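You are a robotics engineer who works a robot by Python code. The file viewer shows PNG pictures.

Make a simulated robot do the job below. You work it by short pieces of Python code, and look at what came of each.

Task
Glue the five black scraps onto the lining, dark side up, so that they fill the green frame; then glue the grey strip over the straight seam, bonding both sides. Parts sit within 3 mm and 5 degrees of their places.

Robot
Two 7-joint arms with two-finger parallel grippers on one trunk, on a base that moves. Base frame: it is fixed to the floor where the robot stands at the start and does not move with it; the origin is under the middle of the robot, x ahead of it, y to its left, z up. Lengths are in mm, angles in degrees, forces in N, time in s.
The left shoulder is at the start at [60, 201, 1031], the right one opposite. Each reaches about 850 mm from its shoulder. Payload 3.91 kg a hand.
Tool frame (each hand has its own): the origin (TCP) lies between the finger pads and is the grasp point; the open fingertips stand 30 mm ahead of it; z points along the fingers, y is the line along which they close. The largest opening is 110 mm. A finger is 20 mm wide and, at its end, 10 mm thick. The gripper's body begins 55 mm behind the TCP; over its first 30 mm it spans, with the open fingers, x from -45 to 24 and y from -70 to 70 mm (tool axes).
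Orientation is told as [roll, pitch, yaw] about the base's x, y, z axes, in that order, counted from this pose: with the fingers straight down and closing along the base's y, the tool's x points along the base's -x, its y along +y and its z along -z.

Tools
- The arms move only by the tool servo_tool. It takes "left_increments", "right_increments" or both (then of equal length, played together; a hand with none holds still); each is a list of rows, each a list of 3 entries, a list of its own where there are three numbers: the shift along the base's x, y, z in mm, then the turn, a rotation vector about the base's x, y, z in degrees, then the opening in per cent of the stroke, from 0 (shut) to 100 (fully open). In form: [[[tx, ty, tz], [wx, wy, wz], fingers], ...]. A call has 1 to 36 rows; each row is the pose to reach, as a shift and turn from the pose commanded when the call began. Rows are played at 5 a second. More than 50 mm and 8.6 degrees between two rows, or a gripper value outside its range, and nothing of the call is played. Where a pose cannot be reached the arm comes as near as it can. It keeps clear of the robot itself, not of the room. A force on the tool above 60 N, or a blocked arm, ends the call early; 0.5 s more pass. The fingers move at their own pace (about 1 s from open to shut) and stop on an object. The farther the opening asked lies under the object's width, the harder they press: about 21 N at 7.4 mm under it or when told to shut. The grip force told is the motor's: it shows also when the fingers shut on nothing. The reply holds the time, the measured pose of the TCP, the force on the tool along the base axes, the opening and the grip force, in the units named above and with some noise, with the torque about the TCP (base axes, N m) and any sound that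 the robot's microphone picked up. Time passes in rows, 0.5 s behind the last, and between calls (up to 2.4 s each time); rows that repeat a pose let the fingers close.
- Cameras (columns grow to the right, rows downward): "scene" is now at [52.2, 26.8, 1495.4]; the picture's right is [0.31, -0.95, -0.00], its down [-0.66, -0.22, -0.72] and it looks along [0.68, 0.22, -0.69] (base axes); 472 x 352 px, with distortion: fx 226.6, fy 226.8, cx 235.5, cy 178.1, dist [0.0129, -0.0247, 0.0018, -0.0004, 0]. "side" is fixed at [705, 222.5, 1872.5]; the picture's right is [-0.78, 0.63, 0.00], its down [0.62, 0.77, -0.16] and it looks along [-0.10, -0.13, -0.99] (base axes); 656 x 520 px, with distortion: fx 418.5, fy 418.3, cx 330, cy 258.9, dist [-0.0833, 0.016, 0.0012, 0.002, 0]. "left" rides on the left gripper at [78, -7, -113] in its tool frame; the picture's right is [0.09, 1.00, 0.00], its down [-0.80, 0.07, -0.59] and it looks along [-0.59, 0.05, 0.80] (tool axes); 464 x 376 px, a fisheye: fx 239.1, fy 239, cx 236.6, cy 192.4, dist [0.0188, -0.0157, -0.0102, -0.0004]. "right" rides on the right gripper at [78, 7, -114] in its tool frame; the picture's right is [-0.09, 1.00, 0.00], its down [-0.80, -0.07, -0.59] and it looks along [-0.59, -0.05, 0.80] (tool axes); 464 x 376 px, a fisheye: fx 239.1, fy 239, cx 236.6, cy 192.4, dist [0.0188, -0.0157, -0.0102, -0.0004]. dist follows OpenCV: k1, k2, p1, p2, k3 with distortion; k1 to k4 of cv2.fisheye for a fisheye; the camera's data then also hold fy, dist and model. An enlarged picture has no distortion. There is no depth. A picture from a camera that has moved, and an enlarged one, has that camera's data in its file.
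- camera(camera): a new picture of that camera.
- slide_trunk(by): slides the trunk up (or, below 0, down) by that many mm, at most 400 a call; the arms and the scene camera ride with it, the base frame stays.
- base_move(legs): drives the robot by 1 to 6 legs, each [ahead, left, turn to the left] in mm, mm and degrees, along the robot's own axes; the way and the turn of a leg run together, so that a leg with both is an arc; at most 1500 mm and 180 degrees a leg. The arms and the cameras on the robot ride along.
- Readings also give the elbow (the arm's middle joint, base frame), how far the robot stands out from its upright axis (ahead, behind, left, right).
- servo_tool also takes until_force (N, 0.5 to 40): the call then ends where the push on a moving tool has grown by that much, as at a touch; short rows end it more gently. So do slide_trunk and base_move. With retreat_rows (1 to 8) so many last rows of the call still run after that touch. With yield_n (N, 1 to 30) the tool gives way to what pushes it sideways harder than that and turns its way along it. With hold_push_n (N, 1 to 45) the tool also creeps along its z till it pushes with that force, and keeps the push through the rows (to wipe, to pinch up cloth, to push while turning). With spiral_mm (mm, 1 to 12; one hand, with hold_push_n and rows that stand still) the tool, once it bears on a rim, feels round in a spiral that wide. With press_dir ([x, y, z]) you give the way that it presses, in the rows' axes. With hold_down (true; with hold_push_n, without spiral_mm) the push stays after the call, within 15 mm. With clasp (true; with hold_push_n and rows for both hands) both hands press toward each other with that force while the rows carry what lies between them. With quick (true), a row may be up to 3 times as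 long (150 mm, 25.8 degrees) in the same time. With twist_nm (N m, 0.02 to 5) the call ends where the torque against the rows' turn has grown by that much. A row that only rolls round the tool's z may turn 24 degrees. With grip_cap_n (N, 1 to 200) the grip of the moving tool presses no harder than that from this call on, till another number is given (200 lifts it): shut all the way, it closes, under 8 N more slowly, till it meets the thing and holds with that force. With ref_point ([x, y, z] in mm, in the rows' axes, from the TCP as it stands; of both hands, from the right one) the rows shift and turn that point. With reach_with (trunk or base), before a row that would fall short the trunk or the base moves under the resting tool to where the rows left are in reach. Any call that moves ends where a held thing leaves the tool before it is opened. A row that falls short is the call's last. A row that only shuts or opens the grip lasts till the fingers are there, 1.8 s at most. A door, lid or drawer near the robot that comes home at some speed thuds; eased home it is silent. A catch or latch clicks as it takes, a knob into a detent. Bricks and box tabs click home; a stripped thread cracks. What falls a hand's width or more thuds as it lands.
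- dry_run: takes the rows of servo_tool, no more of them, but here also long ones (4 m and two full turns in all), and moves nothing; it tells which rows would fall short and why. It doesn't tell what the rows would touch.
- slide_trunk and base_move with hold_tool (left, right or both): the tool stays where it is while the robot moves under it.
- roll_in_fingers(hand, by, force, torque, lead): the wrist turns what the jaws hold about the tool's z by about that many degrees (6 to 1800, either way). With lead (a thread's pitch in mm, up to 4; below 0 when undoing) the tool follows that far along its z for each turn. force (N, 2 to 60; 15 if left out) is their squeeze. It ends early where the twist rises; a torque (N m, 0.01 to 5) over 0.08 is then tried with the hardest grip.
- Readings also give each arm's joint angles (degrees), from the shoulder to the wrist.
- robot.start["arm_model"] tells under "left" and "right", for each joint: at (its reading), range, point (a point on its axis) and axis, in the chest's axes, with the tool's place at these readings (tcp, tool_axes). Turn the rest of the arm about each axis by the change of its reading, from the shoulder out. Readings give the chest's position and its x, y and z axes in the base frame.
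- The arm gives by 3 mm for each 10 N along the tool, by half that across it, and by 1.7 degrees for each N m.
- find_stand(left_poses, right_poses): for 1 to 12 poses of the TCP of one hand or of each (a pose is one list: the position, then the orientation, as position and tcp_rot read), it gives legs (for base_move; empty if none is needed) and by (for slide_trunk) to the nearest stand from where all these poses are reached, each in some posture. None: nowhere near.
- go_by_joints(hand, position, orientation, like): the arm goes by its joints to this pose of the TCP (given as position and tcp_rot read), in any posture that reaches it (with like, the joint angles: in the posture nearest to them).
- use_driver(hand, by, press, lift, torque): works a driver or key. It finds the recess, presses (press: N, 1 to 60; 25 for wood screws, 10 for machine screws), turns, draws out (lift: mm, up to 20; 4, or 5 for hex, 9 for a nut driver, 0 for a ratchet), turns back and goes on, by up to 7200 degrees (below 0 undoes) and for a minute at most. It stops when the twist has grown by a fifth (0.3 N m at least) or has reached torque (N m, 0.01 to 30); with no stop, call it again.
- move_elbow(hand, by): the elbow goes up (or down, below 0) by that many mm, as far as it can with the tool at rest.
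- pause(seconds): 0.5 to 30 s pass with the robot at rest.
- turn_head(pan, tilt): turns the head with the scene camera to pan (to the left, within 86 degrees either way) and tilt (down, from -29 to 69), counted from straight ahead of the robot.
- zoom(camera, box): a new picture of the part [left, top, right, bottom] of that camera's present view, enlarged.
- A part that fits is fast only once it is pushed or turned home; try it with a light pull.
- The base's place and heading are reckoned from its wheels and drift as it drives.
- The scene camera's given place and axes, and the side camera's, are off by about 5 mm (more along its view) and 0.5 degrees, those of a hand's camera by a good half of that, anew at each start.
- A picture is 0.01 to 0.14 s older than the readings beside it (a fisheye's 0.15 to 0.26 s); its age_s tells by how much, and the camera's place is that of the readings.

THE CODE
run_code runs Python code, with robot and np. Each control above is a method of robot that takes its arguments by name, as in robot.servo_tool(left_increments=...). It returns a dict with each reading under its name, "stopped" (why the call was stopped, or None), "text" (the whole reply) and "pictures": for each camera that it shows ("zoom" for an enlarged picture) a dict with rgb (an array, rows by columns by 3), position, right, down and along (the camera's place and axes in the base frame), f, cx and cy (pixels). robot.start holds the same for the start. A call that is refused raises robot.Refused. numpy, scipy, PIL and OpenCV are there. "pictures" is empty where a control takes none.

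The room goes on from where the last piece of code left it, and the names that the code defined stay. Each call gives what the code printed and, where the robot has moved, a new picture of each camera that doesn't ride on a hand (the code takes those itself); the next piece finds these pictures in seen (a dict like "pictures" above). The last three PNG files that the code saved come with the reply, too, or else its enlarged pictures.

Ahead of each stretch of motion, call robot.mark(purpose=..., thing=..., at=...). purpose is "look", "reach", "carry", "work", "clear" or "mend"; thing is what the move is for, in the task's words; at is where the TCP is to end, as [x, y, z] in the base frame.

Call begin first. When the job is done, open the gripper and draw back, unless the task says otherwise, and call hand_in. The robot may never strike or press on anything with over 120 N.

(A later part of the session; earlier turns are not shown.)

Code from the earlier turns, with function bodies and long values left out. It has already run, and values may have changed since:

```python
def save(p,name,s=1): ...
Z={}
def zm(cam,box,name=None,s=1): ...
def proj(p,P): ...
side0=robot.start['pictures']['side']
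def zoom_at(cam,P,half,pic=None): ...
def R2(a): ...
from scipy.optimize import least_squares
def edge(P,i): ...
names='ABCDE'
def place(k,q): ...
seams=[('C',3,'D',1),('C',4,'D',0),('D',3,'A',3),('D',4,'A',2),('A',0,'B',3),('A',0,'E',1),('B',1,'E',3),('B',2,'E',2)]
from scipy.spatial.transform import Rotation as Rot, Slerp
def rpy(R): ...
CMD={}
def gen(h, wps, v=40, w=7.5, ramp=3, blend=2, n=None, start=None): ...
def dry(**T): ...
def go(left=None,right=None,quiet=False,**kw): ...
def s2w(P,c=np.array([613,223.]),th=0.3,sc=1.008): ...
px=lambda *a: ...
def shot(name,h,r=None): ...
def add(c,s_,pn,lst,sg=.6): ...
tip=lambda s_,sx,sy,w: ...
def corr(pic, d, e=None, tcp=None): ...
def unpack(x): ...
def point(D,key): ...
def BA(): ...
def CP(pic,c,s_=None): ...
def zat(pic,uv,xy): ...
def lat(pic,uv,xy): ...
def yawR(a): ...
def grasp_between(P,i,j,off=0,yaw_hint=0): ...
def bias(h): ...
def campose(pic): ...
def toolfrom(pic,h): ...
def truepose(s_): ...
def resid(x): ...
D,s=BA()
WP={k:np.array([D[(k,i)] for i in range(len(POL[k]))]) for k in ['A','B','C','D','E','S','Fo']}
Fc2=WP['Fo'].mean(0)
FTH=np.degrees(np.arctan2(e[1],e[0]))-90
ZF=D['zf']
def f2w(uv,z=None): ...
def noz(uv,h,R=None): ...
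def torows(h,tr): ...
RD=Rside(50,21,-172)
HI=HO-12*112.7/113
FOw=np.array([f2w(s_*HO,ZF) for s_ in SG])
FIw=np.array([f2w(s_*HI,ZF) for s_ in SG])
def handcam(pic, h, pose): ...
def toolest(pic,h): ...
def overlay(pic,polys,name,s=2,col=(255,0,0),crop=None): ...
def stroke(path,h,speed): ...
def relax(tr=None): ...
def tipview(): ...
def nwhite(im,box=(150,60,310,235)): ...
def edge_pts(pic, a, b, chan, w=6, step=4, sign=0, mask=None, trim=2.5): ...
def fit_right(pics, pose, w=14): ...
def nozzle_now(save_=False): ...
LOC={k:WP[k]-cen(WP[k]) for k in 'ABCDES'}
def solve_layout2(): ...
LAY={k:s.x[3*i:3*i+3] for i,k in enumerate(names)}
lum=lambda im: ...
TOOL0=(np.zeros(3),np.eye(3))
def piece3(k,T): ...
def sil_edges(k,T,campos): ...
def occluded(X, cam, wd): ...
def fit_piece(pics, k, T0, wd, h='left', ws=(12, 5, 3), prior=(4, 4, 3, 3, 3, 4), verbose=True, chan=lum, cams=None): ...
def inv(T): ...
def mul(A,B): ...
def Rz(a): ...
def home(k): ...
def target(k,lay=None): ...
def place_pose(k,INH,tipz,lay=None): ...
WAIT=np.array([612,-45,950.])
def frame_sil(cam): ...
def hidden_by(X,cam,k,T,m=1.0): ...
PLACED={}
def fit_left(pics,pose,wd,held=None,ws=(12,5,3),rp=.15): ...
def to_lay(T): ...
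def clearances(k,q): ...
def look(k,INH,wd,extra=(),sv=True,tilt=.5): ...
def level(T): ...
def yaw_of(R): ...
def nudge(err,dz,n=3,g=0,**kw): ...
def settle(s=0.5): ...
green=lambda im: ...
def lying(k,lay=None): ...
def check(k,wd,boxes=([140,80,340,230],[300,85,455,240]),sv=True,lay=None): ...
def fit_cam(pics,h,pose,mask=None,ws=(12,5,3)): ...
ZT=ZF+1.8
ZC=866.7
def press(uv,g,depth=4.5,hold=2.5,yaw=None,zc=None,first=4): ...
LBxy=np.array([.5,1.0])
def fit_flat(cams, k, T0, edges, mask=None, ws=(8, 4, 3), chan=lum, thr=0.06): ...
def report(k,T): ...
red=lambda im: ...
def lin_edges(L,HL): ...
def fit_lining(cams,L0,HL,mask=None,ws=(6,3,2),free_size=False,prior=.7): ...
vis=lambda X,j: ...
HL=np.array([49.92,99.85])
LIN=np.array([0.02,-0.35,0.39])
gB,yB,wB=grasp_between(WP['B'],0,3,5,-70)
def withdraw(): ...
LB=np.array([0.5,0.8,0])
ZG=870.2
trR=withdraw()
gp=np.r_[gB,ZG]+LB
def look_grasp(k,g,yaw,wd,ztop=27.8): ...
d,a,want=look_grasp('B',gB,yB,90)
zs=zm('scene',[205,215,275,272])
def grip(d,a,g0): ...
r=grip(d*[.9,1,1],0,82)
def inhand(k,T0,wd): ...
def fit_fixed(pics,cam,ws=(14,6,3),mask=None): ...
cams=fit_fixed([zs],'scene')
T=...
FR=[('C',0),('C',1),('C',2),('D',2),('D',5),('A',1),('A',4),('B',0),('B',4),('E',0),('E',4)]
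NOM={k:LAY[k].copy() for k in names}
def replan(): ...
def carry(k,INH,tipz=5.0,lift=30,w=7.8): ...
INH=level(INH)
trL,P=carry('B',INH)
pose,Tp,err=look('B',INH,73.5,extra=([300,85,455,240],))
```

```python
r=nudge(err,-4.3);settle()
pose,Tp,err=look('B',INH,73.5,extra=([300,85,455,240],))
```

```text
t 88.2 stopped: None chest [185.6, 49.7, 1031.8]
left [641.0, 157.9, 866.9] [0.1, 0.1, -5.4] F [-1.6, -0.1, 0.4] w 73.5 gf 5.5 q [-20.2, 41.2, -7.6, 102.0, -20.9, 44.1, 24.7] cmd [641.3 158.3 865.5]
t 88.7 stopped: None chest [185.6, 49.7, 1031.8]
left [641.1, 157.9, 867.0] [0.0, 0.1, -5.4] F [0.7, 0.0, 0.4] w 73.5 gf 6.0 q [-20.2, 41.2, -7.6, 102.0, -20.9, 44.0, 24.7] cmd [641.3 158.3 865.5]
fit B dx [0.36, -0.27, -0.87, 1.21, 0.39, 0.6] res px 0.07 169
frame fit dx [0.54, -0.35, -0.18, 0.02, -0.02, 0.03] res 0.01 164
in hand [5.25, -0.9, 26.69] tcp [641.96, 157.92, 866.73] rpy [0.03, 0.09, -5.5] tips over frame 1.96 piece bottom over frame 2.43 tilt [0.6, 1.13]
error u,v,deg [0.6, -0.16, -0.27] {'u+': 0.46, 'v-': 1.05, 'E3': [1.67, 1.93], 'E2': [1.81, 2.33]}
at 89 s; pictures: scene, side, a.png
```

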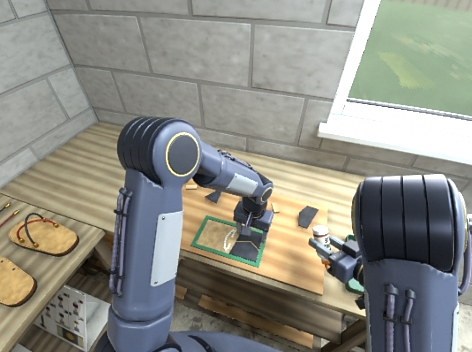

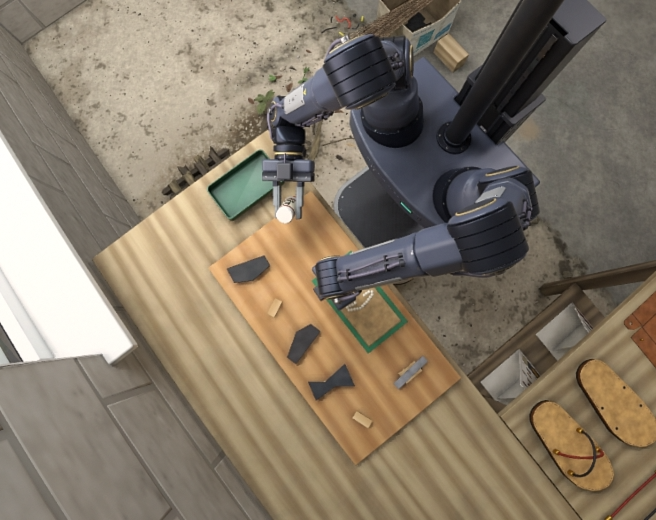

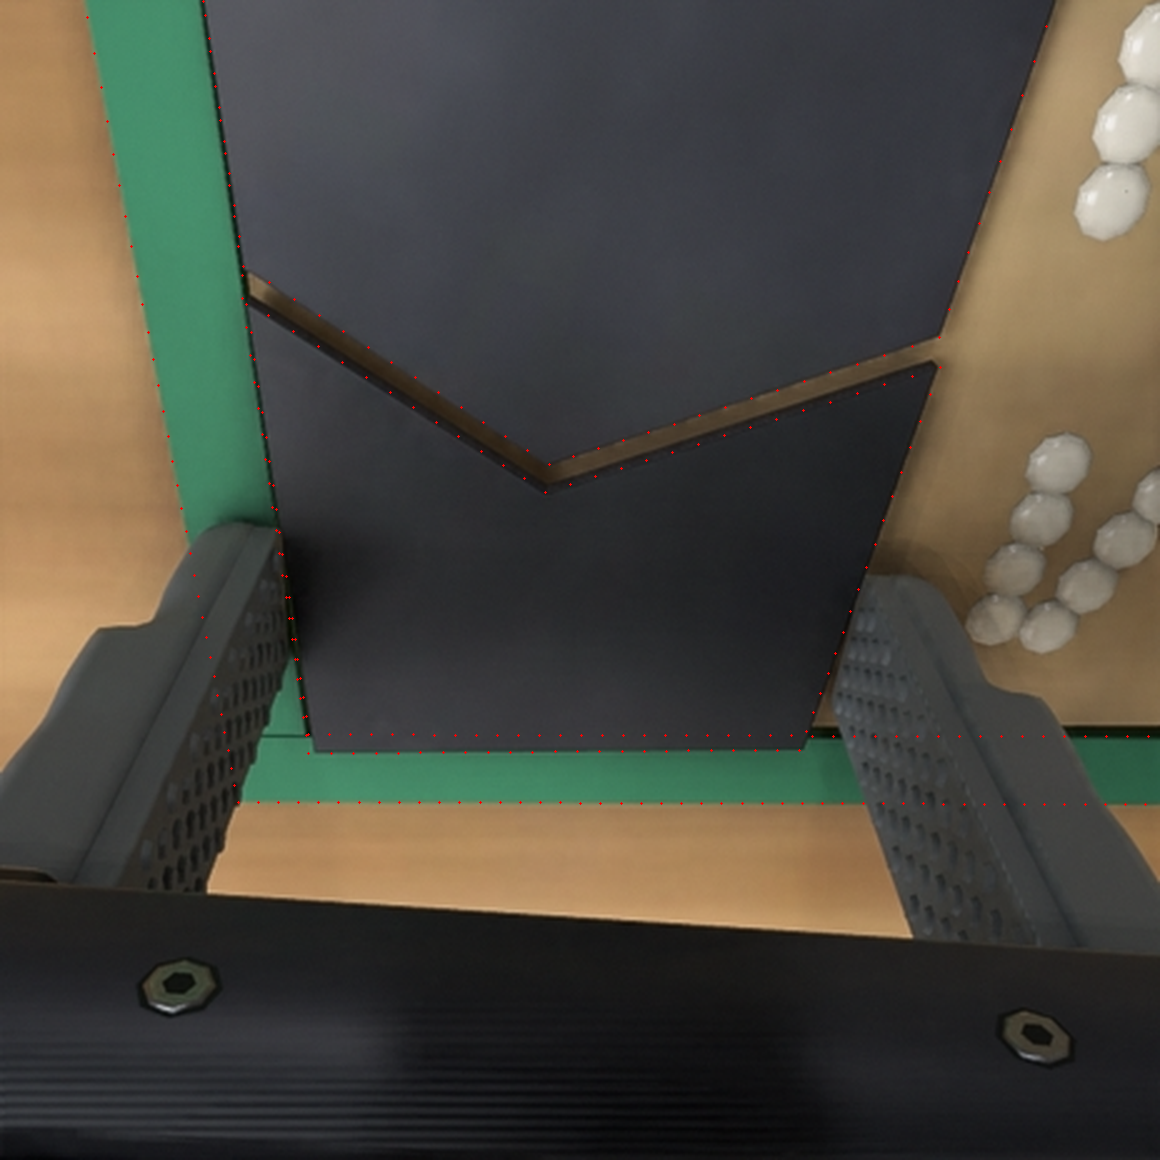

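```python
def look2(k,INH,wd,boxes=([140,80,340,230],[300,85,455,240]),sv=True):
    pics=[zm('left',b) for b in boxes]
    pose=fit_left(pics,toolest(pics[0],'left'),wd,(k,INH))
    Tw=mul(pose,INH);q=to_lay(Tw);err=q-LAY[k];err[2]=(err[2]+180)%360-180
    print('tcp',np.round(pose[0],2).tolist(),'rpy',np.round(rpy(pose[1]),2).tolist(),'tips over frame',round(pose[0][2]-30-ZF,2),'error',np.round(err,2).tolist(),clearances(k,q))
    if sv: overlay(handcam(pics[0],'left',pose),[FOw,FIw,piece3(k,Tw)[0]]+[piece3(a,b)[0] for a,b in PLACED.items()],'a.png',2.5)
    return pose,err
BX=([140,80,340,230],[290,20,440,230],[110,10,330,110])
pose,err=look2('B',INH,73.5,BX,sv=False)
r=nudge(err,-0.5,n=2);settle()
pose,err=look2('B',INH,73.5,BX)
```

```text
frame fit dx [0.73, -0.5, -0.39, 0.16, 0.01, 0.08] res 0.01 309
tcp [642.15, 157.76, 866.52] rpy [0.17, 0.13, -5.44] tips over frame 1.74 error [1.17, -0.01, 0.37] {'u+': -0.4, 'v-': 0.92, 'E3': [2.62, 2.42], 'E2': [2.38, 2.36]}
t 89.3 stopped: None chest [185.6, 49.7, 1031.8]
left [641.1, 157.3, 865.6] [0.0, 0.1, -5.4] F [-0.1, -0.1, 0.7] w 73.5 gf 6.5 q [-20.2, 41.1, -7.6, 102.3, -21.0, 43.8, 24.8] cmd [640.1 158.3 865. ]
t 89.8 stopped: None chest [185.5, 49.7, 1031.8]
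left [641.1, 157.1, 865.9] [0.0, 0.1, -5.4] F [-0.1, -0.1, -0.3] w 73.5 gf 5.7 q [-20.2, 41.1, -7.6, 102.3, -21.0, 43.8, 24.8] cmd [640.1 158.3 865. ]
frame fit dx [0.1, 0.48, 0.71, 0.18, 0.03, 0.02] res 0.02 308
tcp [640.71, 157.83, 866.16] rpy [0.19, 0.09, -5.45] tips over frame 1.39 error [-0.26, 0.05, 0.37] {'u+': 1.02, 'v-': 0.98, 'E3': [1.4, 1.2], 'E2': [1.05, 1.03]}
at 90 s; pictures: scene, side, a.png
```

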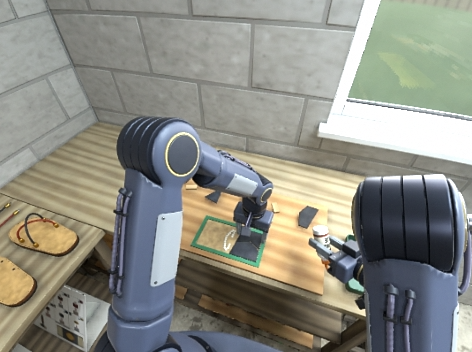

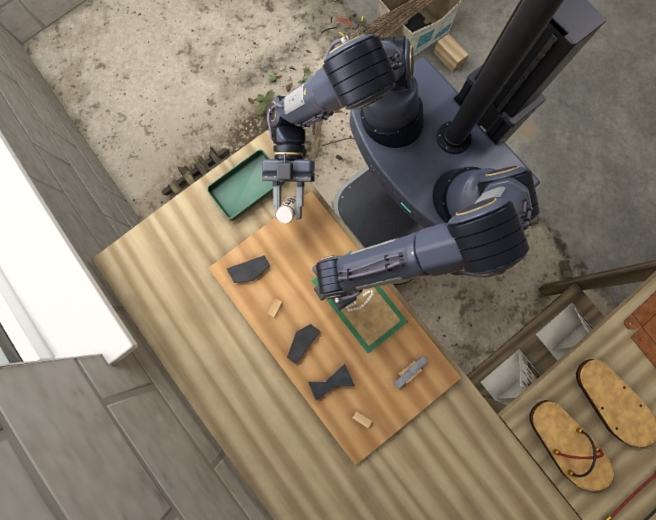

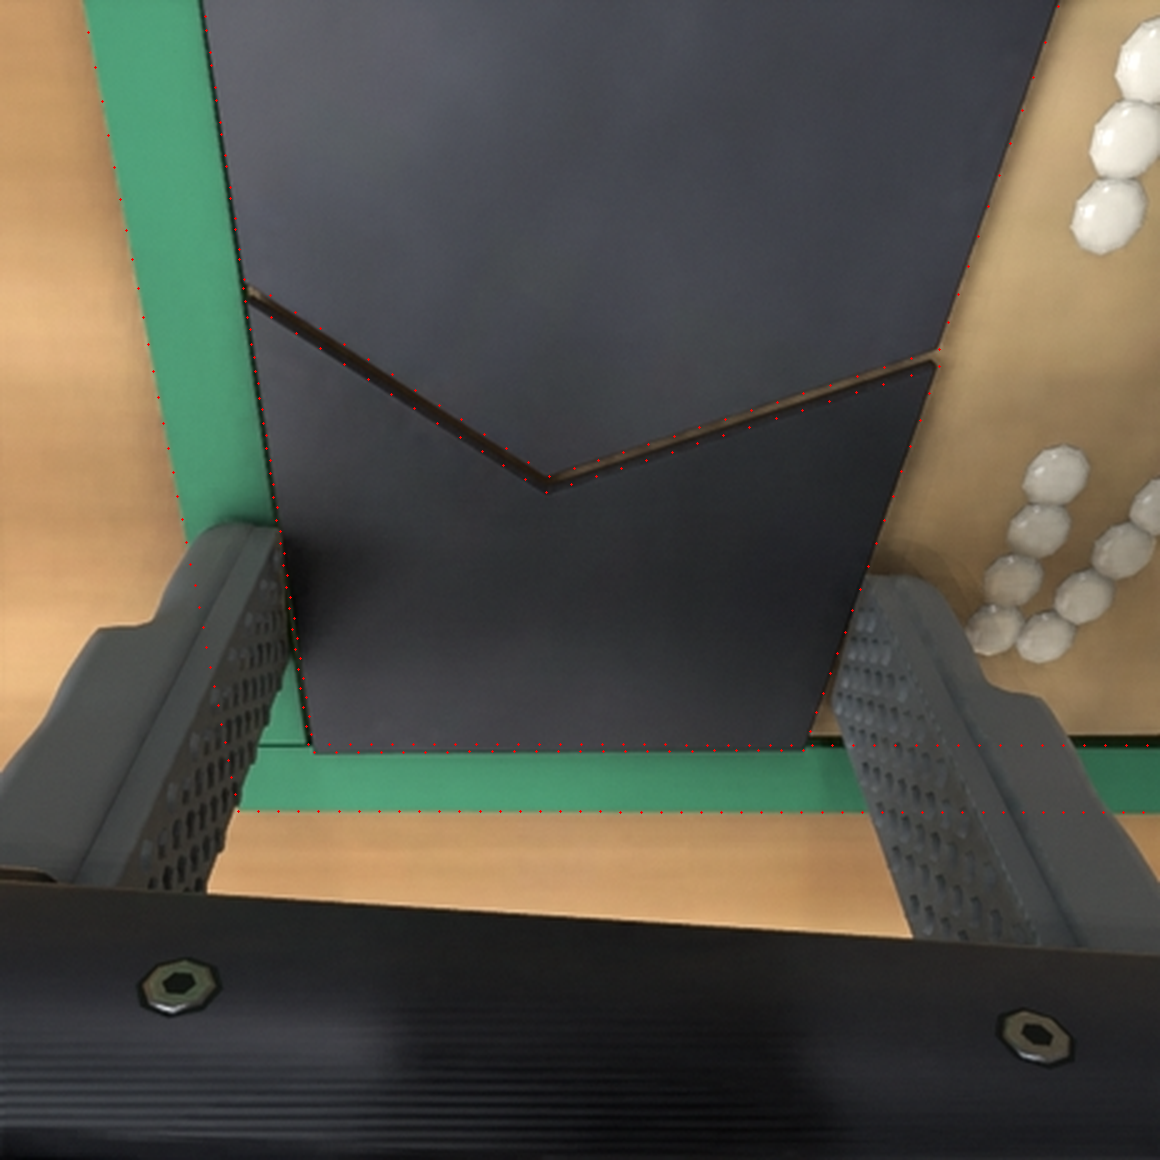

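```python
def release(g):
    p,R,_=CMD['left'];go(left=[(p,R,g),(p,R,g),(p+[0,0,4],R,g),(p+[0,0,9],R,g)],quiet=True);return settle()
robot.mark(purpose='work',thing='second black scrap: let it down on the glue and press it',at=(CMD['left'][0]+[0,0,9]).tolist())
TB=mul(pose,INH)
r=release(73)
save(zm('left',[140,80,340,230]),'a.png',2);save(zm('right',[262,15,378,85]),'b.png',2.5)
```

```text
t 91.9 stopped: None chest [185.5, 49.7, 1031.8]
left [639.5, 157.9, 874.4] [-0.1, 0.1, -6.0] F [0.1, 0.3, -0.3] w 80.4 gf 0.0 q [-20.4, 40.0, -7.3, 102.4, -20.9, 45.1, 24.3] cmd [640.1 158.3 874. ]
at 92 s; pictures: scene, side, a.png, b.png
```

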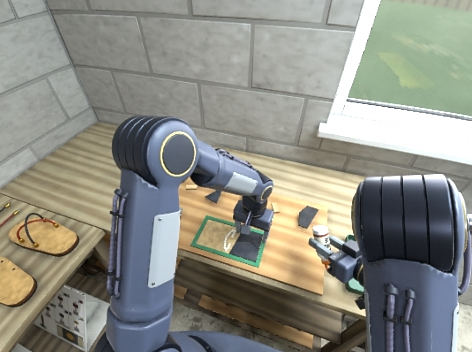

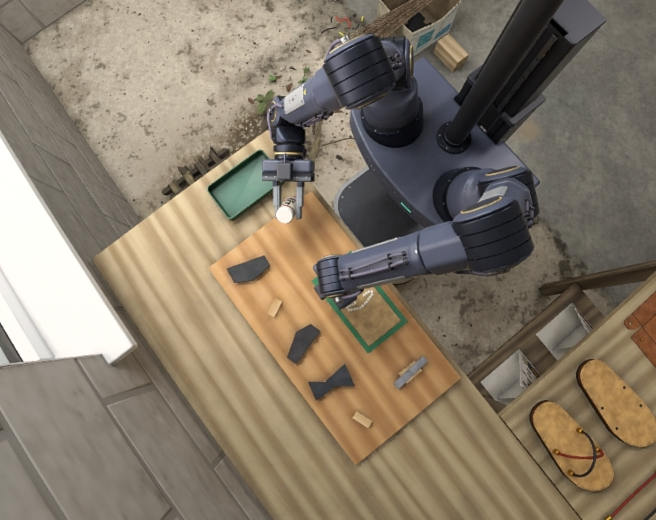

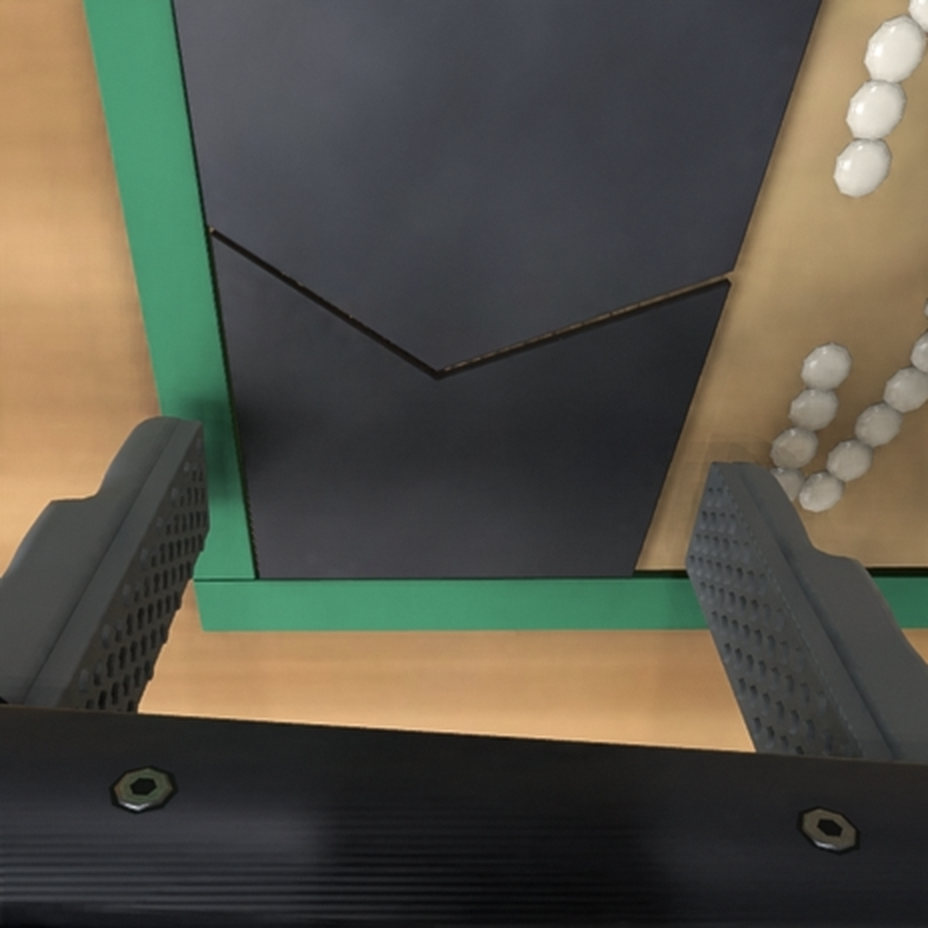

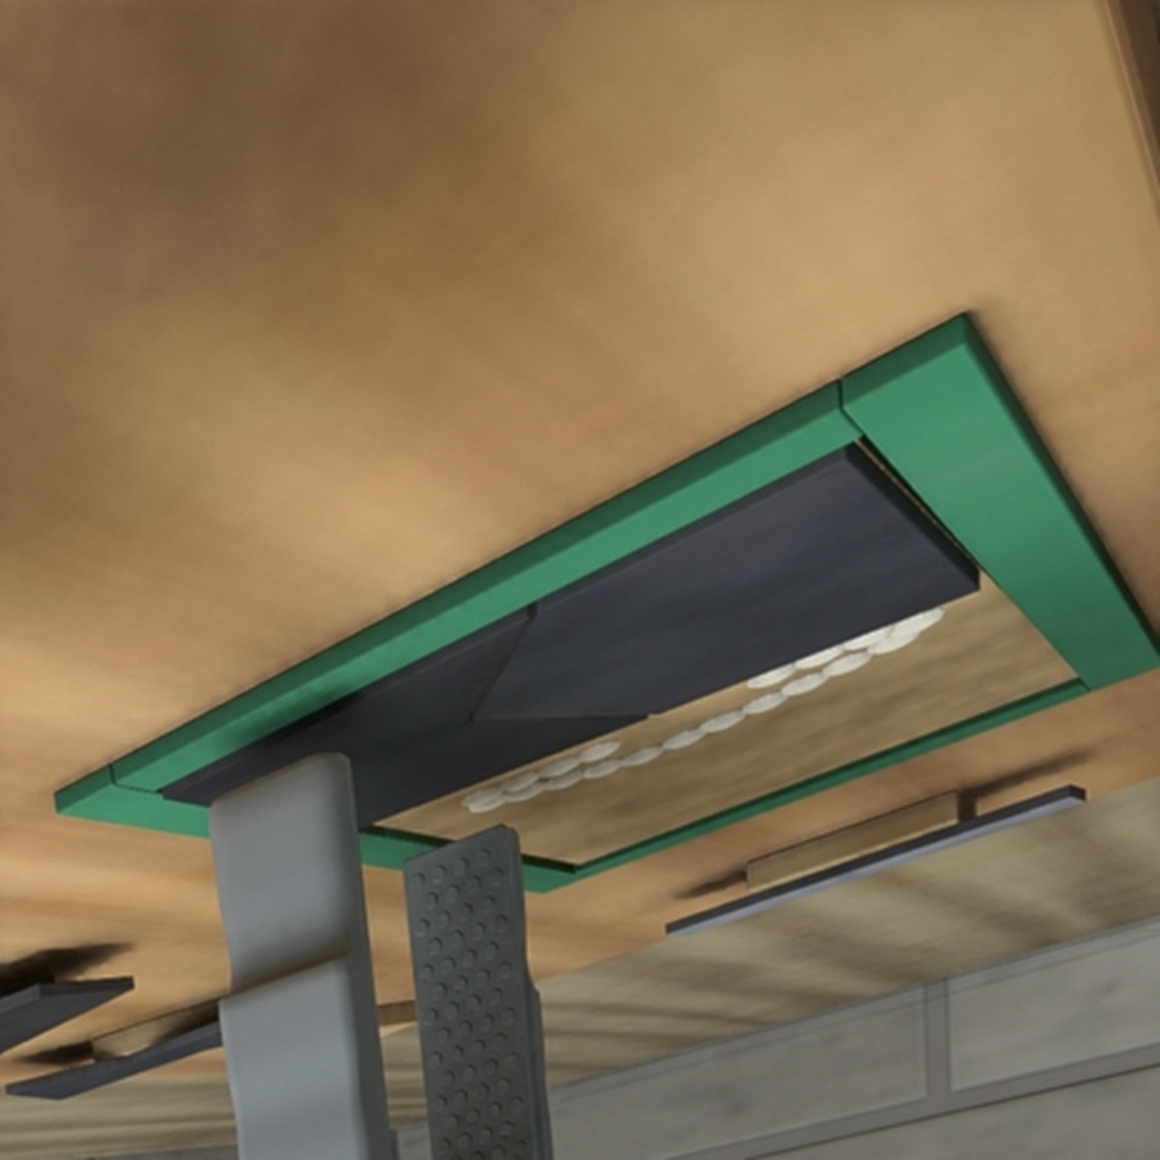

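```python
def press(uv,g,depth=7.0,hold=4.5,yaw=None,zc=None,first=4,lat=(-.14,.045)):
    zc=zc or ZC;p,R,_=CMD['left'];R2_=R if yaw is None else yawR(yaw)
    xy=f2w(uv)+LBxy
    tr=gen('left',[(np.r_[xy,zc+5],R2_,g)],n=first)+[(np.r_[xy+np.array(lat)*max(0,-d),zc+d],R2_,g) for d in (2,-.3,-depth*.4,-depth*.75,-depth)]
    r=go(left=tr,grip_cap_n=200);return settle(hold)
robot.mark(purpose='work',thing='press the second black scrap onto the glue',at=np.r_[f2w((27,-64)),866].tolist())
r=press((27,-64),30)
pics=[zm('left',b) for b in BX]
PLACED['B']=(np.r_[TB[0][:2],ZT],Rz(to_lay(TB)[2]+FTH))
def survey(ks,edges,wd,boxes,sv=True):
    pics=[zm('left',b) for b in boxes]
    pose=fit_left(pics,toolest(pics[0],'left'),wd);Ti=inv(pose);cams=[handcam(p_,'left',pose) for p_ in pics];ct=Ti[0]+Ti[1]@cams[0]['position']
    vis=lambda X,j:not occluded(Ti[0]+Ti[1]@X,ct,wd)
    print('tcp',np.round(pose[0],2).tolist())
    return pose,cams,vis
pose,cams,vis=survey(None,None,33,BX)
x=fit_lining(cams,LIN,HL,mask=lambda X,j:vis(X,j) and not any(hidden_by(X,cams[0]['position'],k,T,1.5) for k,T in PLACED.items()))
overlay(cams[0],[FIw]+[piece3(k,T)[0] for k,T in PLACED.items()],'a.png',2.5)
```

```text
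t 94.6 stopped: None chest [184.5, 50.1, 1030.1]
left [637.2, 158.6, 865.8] [0.1, -0.3, -6.0] F [-0.3, 3.6, 17.6] w 33.5 gf 0.1 q [-20.5, 40.8, -7.7, 103.0, -21.4, 43.3, 24.8] cmd [637.  158.8 859.7]
t 99.1 stopped: None chest [184.6, 50.1, 1029.9]
left [637.2, 158.6, 865.8] [0.1, -0.3, -6.0] F [-1.2, 2.7, 17.4] w 33.5 gf 0.2 q [-20.5, 40.8, -7.8, 103.0, -21.4, 43.3, 24.8] cmd [637.  158.8 859.7]
frame fit dx [0.42, -0.63, 0.63, 0.16, 0.09, 0.08] res 0.02 319
tcp [637.7, 158.01, 866.9]
lining [-0.17, -0.93, 0.41, 49.92, 99.85] res 0.02 [34, 27, 38, 0]
at 99 s; pictures: scene, side, a.png
```

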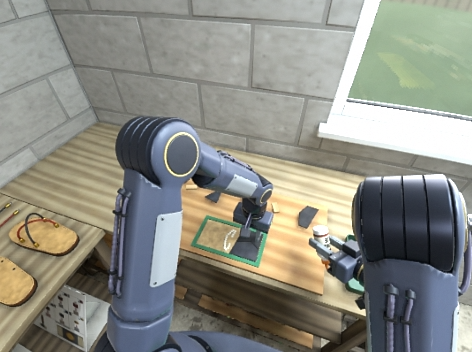

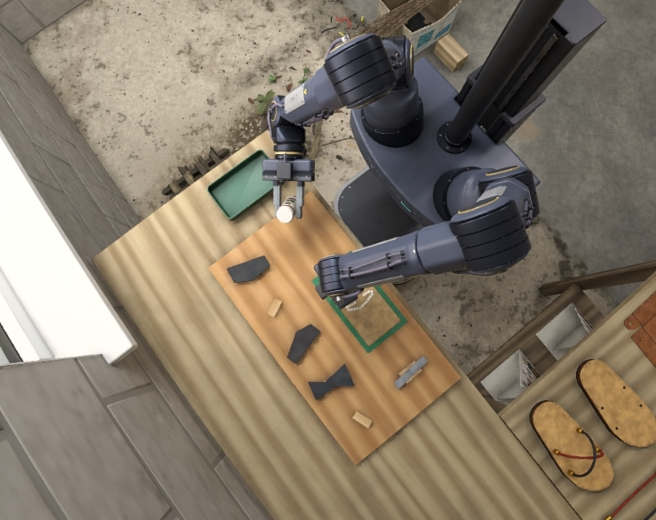

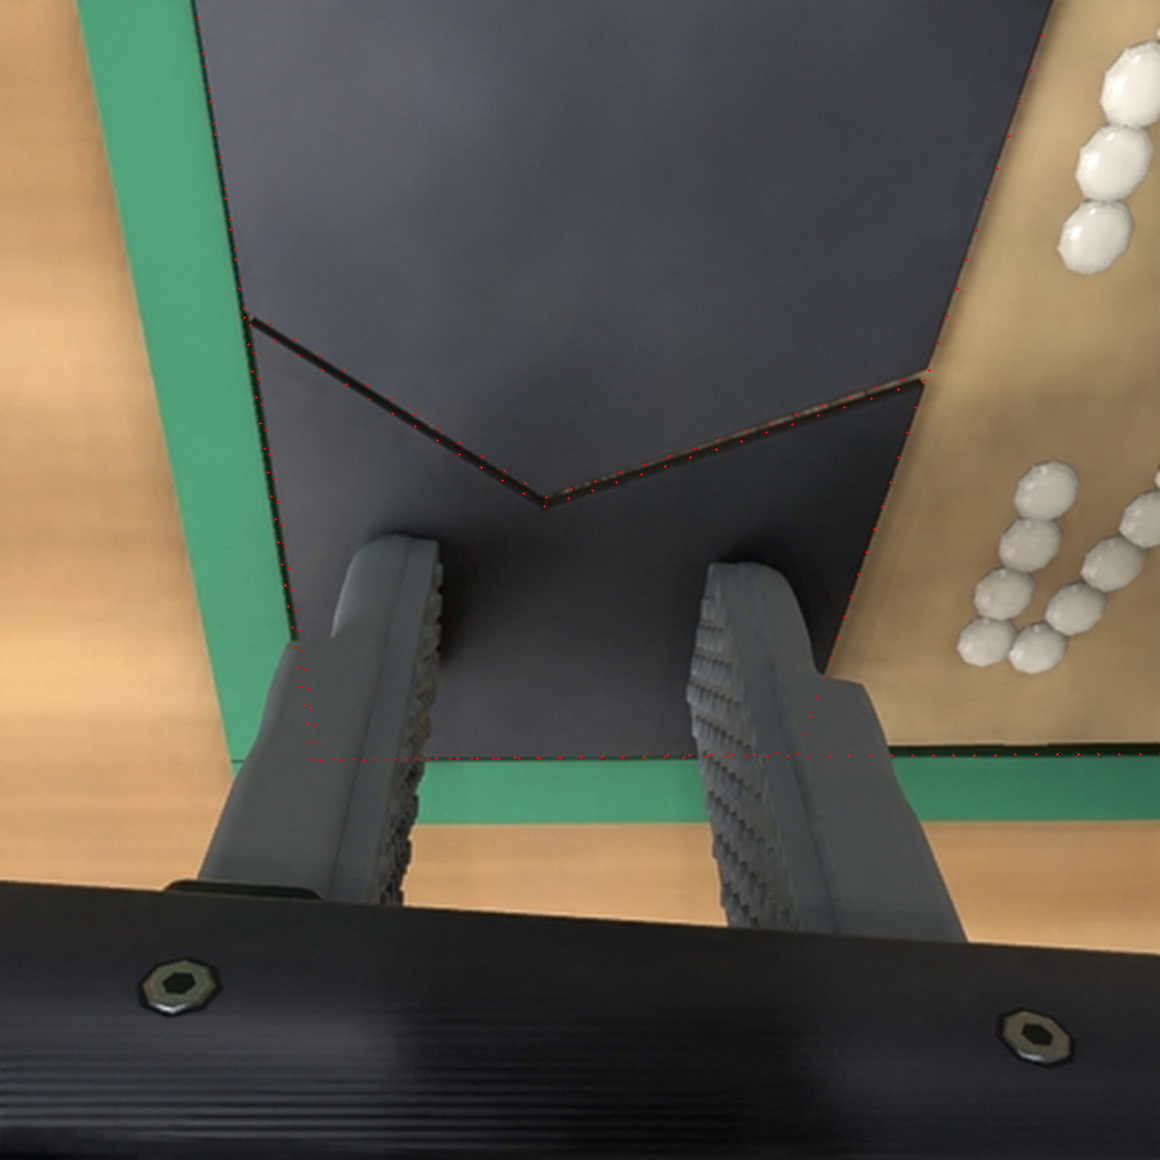

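```python
LIN=x[:3]
def reach(k,g,yaw,op=100,lift=45,w=7.8,dy=None,bias=None):
    p,R,g0=CMD['left'];y0=yaw_of(R);dy=(yaw-y0+180)%360-180 if dy is None else dy;m=lambda t:yawR(y0+dy*t)
    gp=np.r_[g,ZG]+(LB if bias is None else bias);A_=np.r_[p[:2],max(p[2],ZC)+14];B_=gp+[0,0,26]
    return gen('left',[(A_,R,g0),(A_+(B_-A_)*.3+[0,0,lift*.6],m(.3),op),(A_+(B_-A_)*.78+[0,0,lift*.45],m(.82),op),(B_,m(1),op),(gp,m(1),op)],v=[12,38,38,26,10],w=w),gp
gA,yA,wA=grasp_between(WP['A'],1,4,0,81);print(gA,yA,wA)
gA=gA+R2(-8.8)@np.array([0,-1.0])
trL,gp=reach('A',gA,yA,bias=np.array([0,.8,0]));dry(left=trL)
robot.mark(purpose='reach',thing='third black scrap',at=gp.tolist())
go(left=trL);settle()
d,a,want=look_grasp('A',gA,yA,110)
zs=zm('scene',[190,208,275,275]);save(zs,'b.png',2)
```

```text
[775.3  -9.3] 81.34065863000333 98.21649035889197
19 rows: every row is in reach
t 103.3 stopped: None chest [185.5, 50.8, 1030.4]
left [775.2, -10.0, 870.3] [0.2, -0.1, 81.3] F [-0.7, 0.3, 0.3] w 109.8 gf 0.0 q [-34.5, 72.8, -21.1, 48.3, 2.3, 69.5, 106.7] cmd [775.2  -9.5 870.2]
t 103.8 stopped: None chest [185.5, 50.8, 1030.4]
left [775.3, -9.9, 870.4] [0.1, -0.1, 81.3] F [-0.2, 0.7, -0.3] w 109.8 gf 0.0 q [-34.5, 72.8, -21.1, 48.4, 2.3, 69.5, 106.6] cmd [775.2  -9.5 870.2]
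fit A dx [1.42, -0.02, -0.76, 0.07, 0.04, 0.09] res px 0.04 168
piece in tool [0.26, -2.67, 27.51] want [-1.0, -2.38, 27.8] move [0.1, -1.29, 0.29] yaw -0.08
at 104 s; pictures: scene, side, a.png, b.png
```

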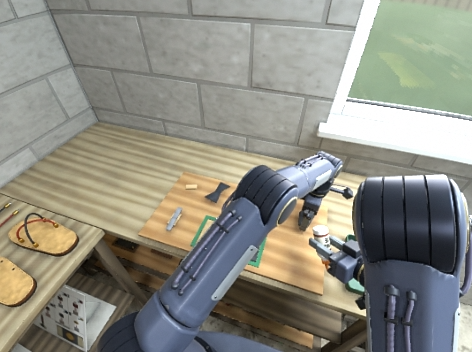

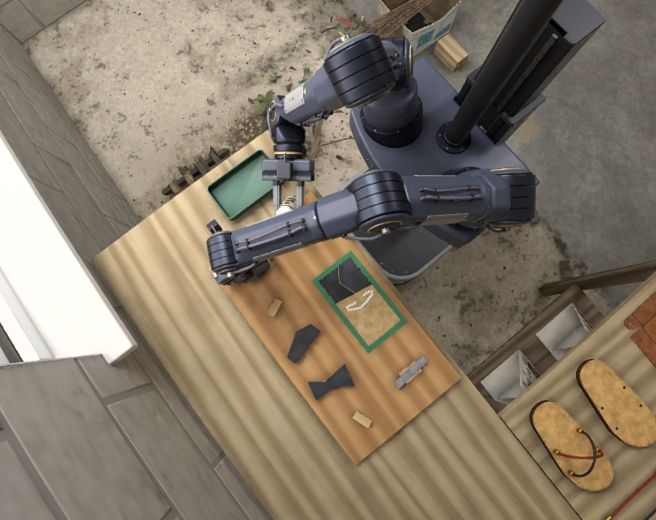

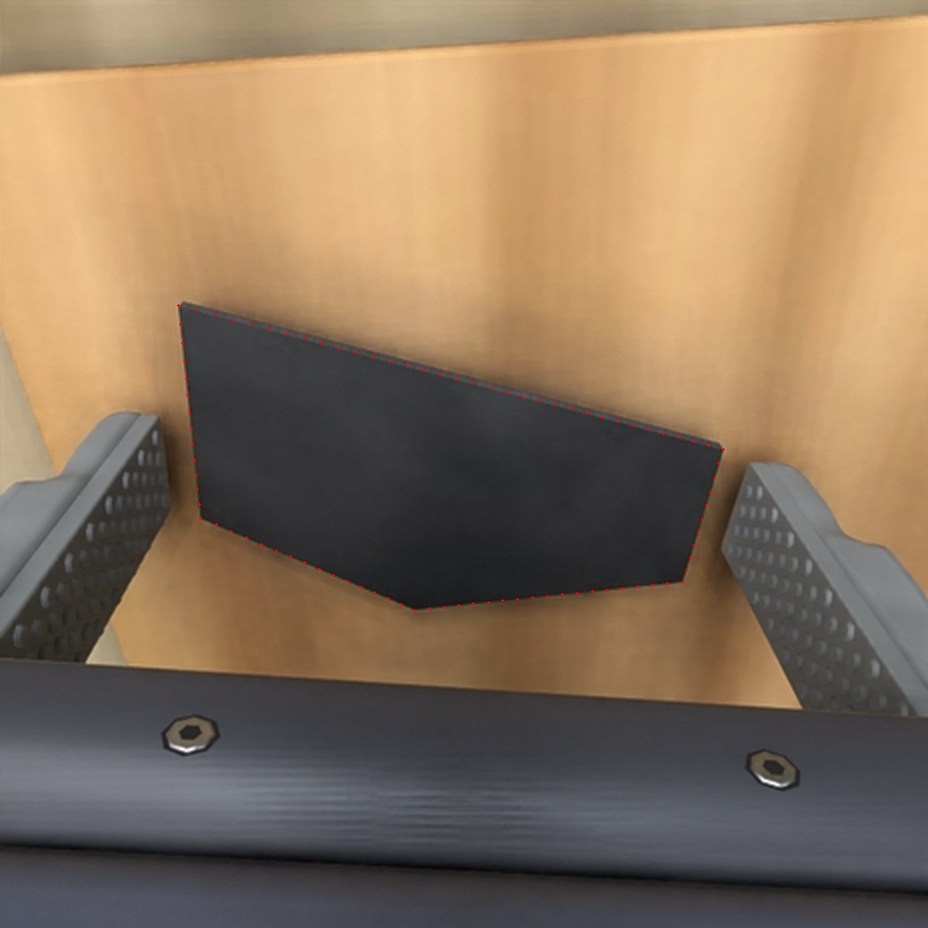

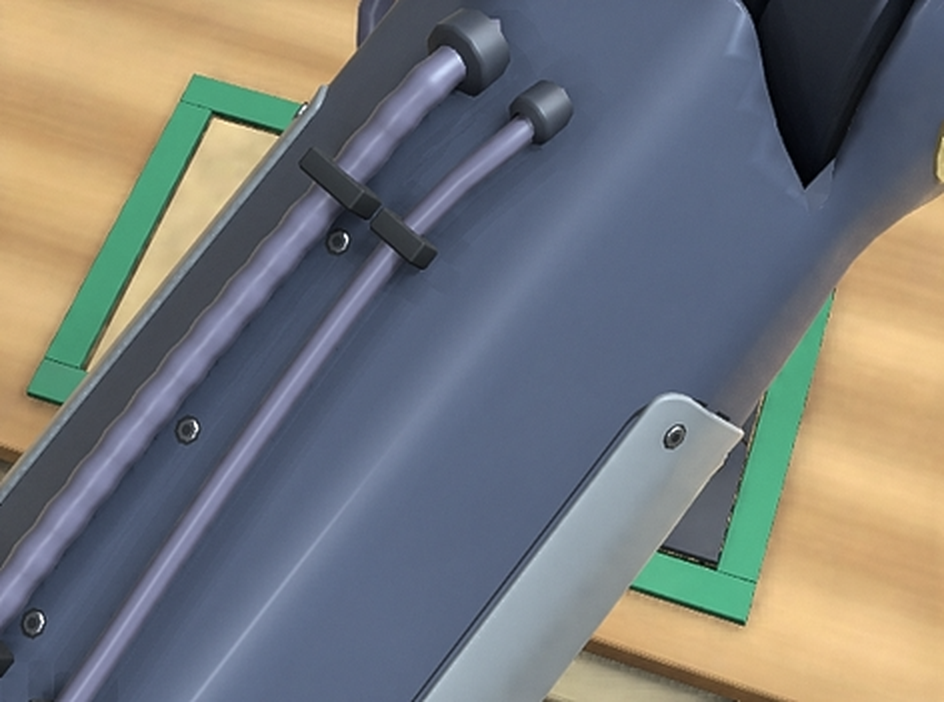

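```python
def side_survey(edges,sv='b.png'):
    pics=[zoom_at('side',f2w((0,v),ZF)-[5,6,0],55,side0) for v in (-45,45)]
    cams=fit_fixed(pics,'side')
    for k,e in edges.items():
        T=fit_flat(cams,k,PLACED[k],e,ws=(3,2,1.5),thr=.04);q=to_lay(T)-NOM[k];q[2]=(q[2]+180)%360-180
        PLACED[k]=T;print(k,'off nominal',np.round(q,2).tolist(),clearances(k,to_lay(T)))
    overlay(cams[0],[FIw]+[piece3(k,T)[0] for k,T in PLACED.items()],sv,2);return cams
cams=side_survey({'E':[1,2,3],'B':[1,2,3]})
LIN=fit_lining(cams,LIN,HL,mask=lambda X,j:not any(hidden_by(X,cams[0]['position'],k,T,2) for k,T in PLACED.items()),ws=(3,2))[:3]
replan()
r=grip(d*[1,.8,0],0,100)
INH=level(inhand('A',want,r['left_grip_width']))
```

```text
side fit [-0.18, -0.02, -0.06, 0.13, -0.54, -0.03] 0.24 474
flat fit res 0.24 108
E off nominal [0.18, -0.45, 0.53] {'u-': 1.05, 'v-': 0.51, 'B1': [1.33, 1.5], 'B2': [1.07, 1.06]}
flat fit res 0.23 144
B off nominal [-0.07, 0.21, 0.14] {'u+': 1.36, 'v-': 1.54, 'E3': [0.9, 1.07], 'E2': [1.12, 1.54]}
lining [-0.28, -0.72, 0.43, 49.84, 99.85] res 0.24 [88, 53, 84, 0]
plan {'A': [0.06, -0.05, 0.23], 'C': [0.01, 0.09, -0.0], 'D': [0.04, 0.01, 0.17]} min gap 0.99
t 105.6 stopped: None chest [185.5, 50.8, 1030.4]
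left [775.2, -11.4, 870.6] [0.2, -0.3, 81.2] F [0.1, 0.1, -0.6] w 98.7 gf 5.9 q [-34.7, 72.9, -21.2, 48.3, 2.3, 69.4, 106.8] cmd [775.3 -10.6 870.2]
fit A dx [-0.17, -0.28, -0.66, 0.2, 0.03, -0.02] res px 0.06 138
in hand [-1.17, -2.66, 27.14]
at 106 s; pictures: scene, side, b.png, a.png
```

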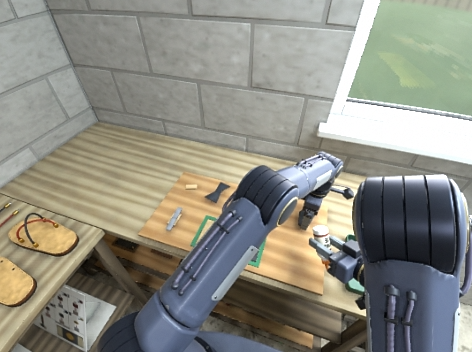

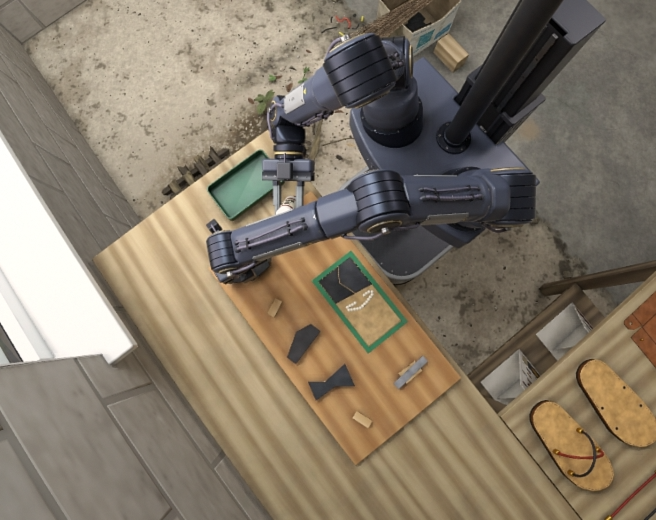

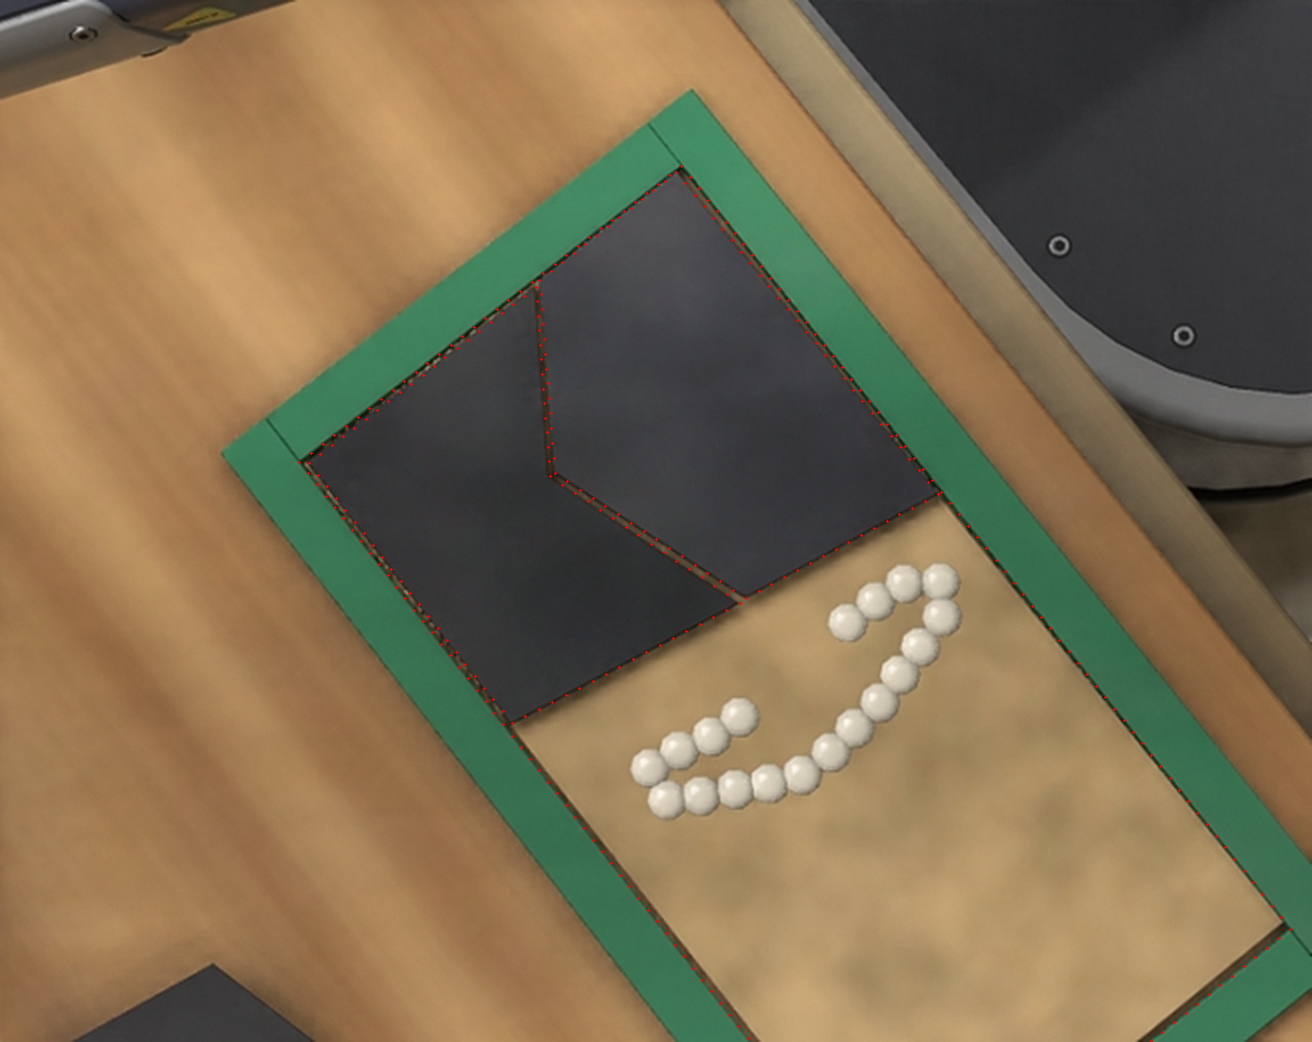

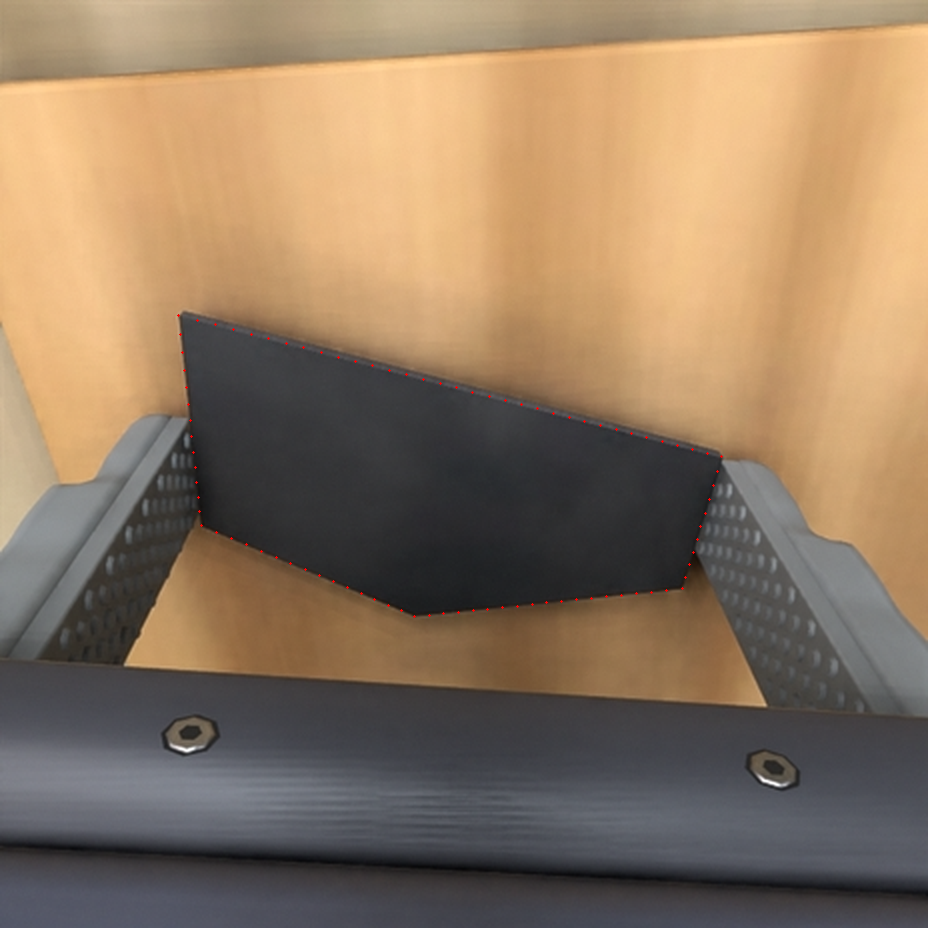

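```python
def inhand2(k,T0,wd,z):
    pic=zm('left',[125,80,355,235]);q=handcam(pic,'left',TOOL0)
    T=fit_flat([q],k,(np.r_[T0[0][:2],z],T0[1]),range(len(LOC[k])),mask=lambda X,j:not occluded(X,q['position'],wd),ws=(8,4,3))
    print('in hand',np.round(T[0],2).tolist());overlay(q,[piece3(k,T)[0]],'a.png',2);return T
INH=inhand2('A',INH,98.7,27.5)
def carry(k,INH,tipz=5.0,lift=30,w=7.8,via=(0,0,0),dy=None,base=0):
    P,yw=place_pose(k,INH,ZF+tipz+base);p,R,_=CMD['left'];y0=yaw_of(R);dy=(yw-y0+180)%360-180 if dy is None else (yw-y0-dy+180)%360-180+dy
    P=P+LB;m=lambda t:yawR(y0+dy*t)
    A_=p+[0,0,lift*.6];B_=P+[0,0,lift*.6];M1=A_+(B_-A_)*.3+[0,0,lift*.5]+via;M2=A_+(B_-A_)*.75+[0,0,lift*.4]+np.array(via)*.4
    return gen('left',[(A_,R,0),(M1,m(.3),0),(M2,m(.8),0),(B_,m(1),0),(P,m(1),0)],v=[9,32,32,24,8],w=w),P
trL,P=carry('A',INH,via=(35,25,0));dry(left=trL)
robot.mark(purpose='carry',thing='third black scrap to its place in the frame',at=P.tolist())
go(left=trL);settle()
BX=([125,80,355,235],[110,0,370,120])
pose,err=look2('A',INH,98.7,BX)
```

```text
flat fit res 0.24 135
in hand [-1.32, -2.8, 27.5]
18 rows: every row is in reach
t 109.4 stopped: None chest [186.4, 49.4, 1030.1]
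left [611.4, 222.1, 870.5] [0.3, -0.1, 89.2] F [0.2, -0.7, -0.6] w 98.7 gf 6.0 q [-30.7, 36.9, -30.8, 110.4, -3.5, 38.9, 96.9] cmd [611.6 222.4 869.8]
t 109.9 stopped: None chest [186.3, 49.4, 1030.1]
left [611.3, 222.1, 870.6] [0.3, -0.1, 89.2] F [0.1, 0.2, -0.2] w 98.7 gf 5.8 q [-30.8, 36.8, -30.8, 110.4, -3.4, 38.9, 96.9] cmd [611.6 222.4 869.8]
frame fit dx [0.92, 0.08, 0.25, -0.07, 0.0, 0.06] res 0.02 232
tcp [612.11, 222.13, 870.81] rpy [0.44, -0.12, 89.29] tips over frame 6.04 error [0.79, 0.57, -0.13] {'u-': 2.46, 'u+': 0.82, 'B3': [1.9, 1.99], 'E1': [2.69, 2.21]}
at 110 s; pictures: scene, side, a.png
```

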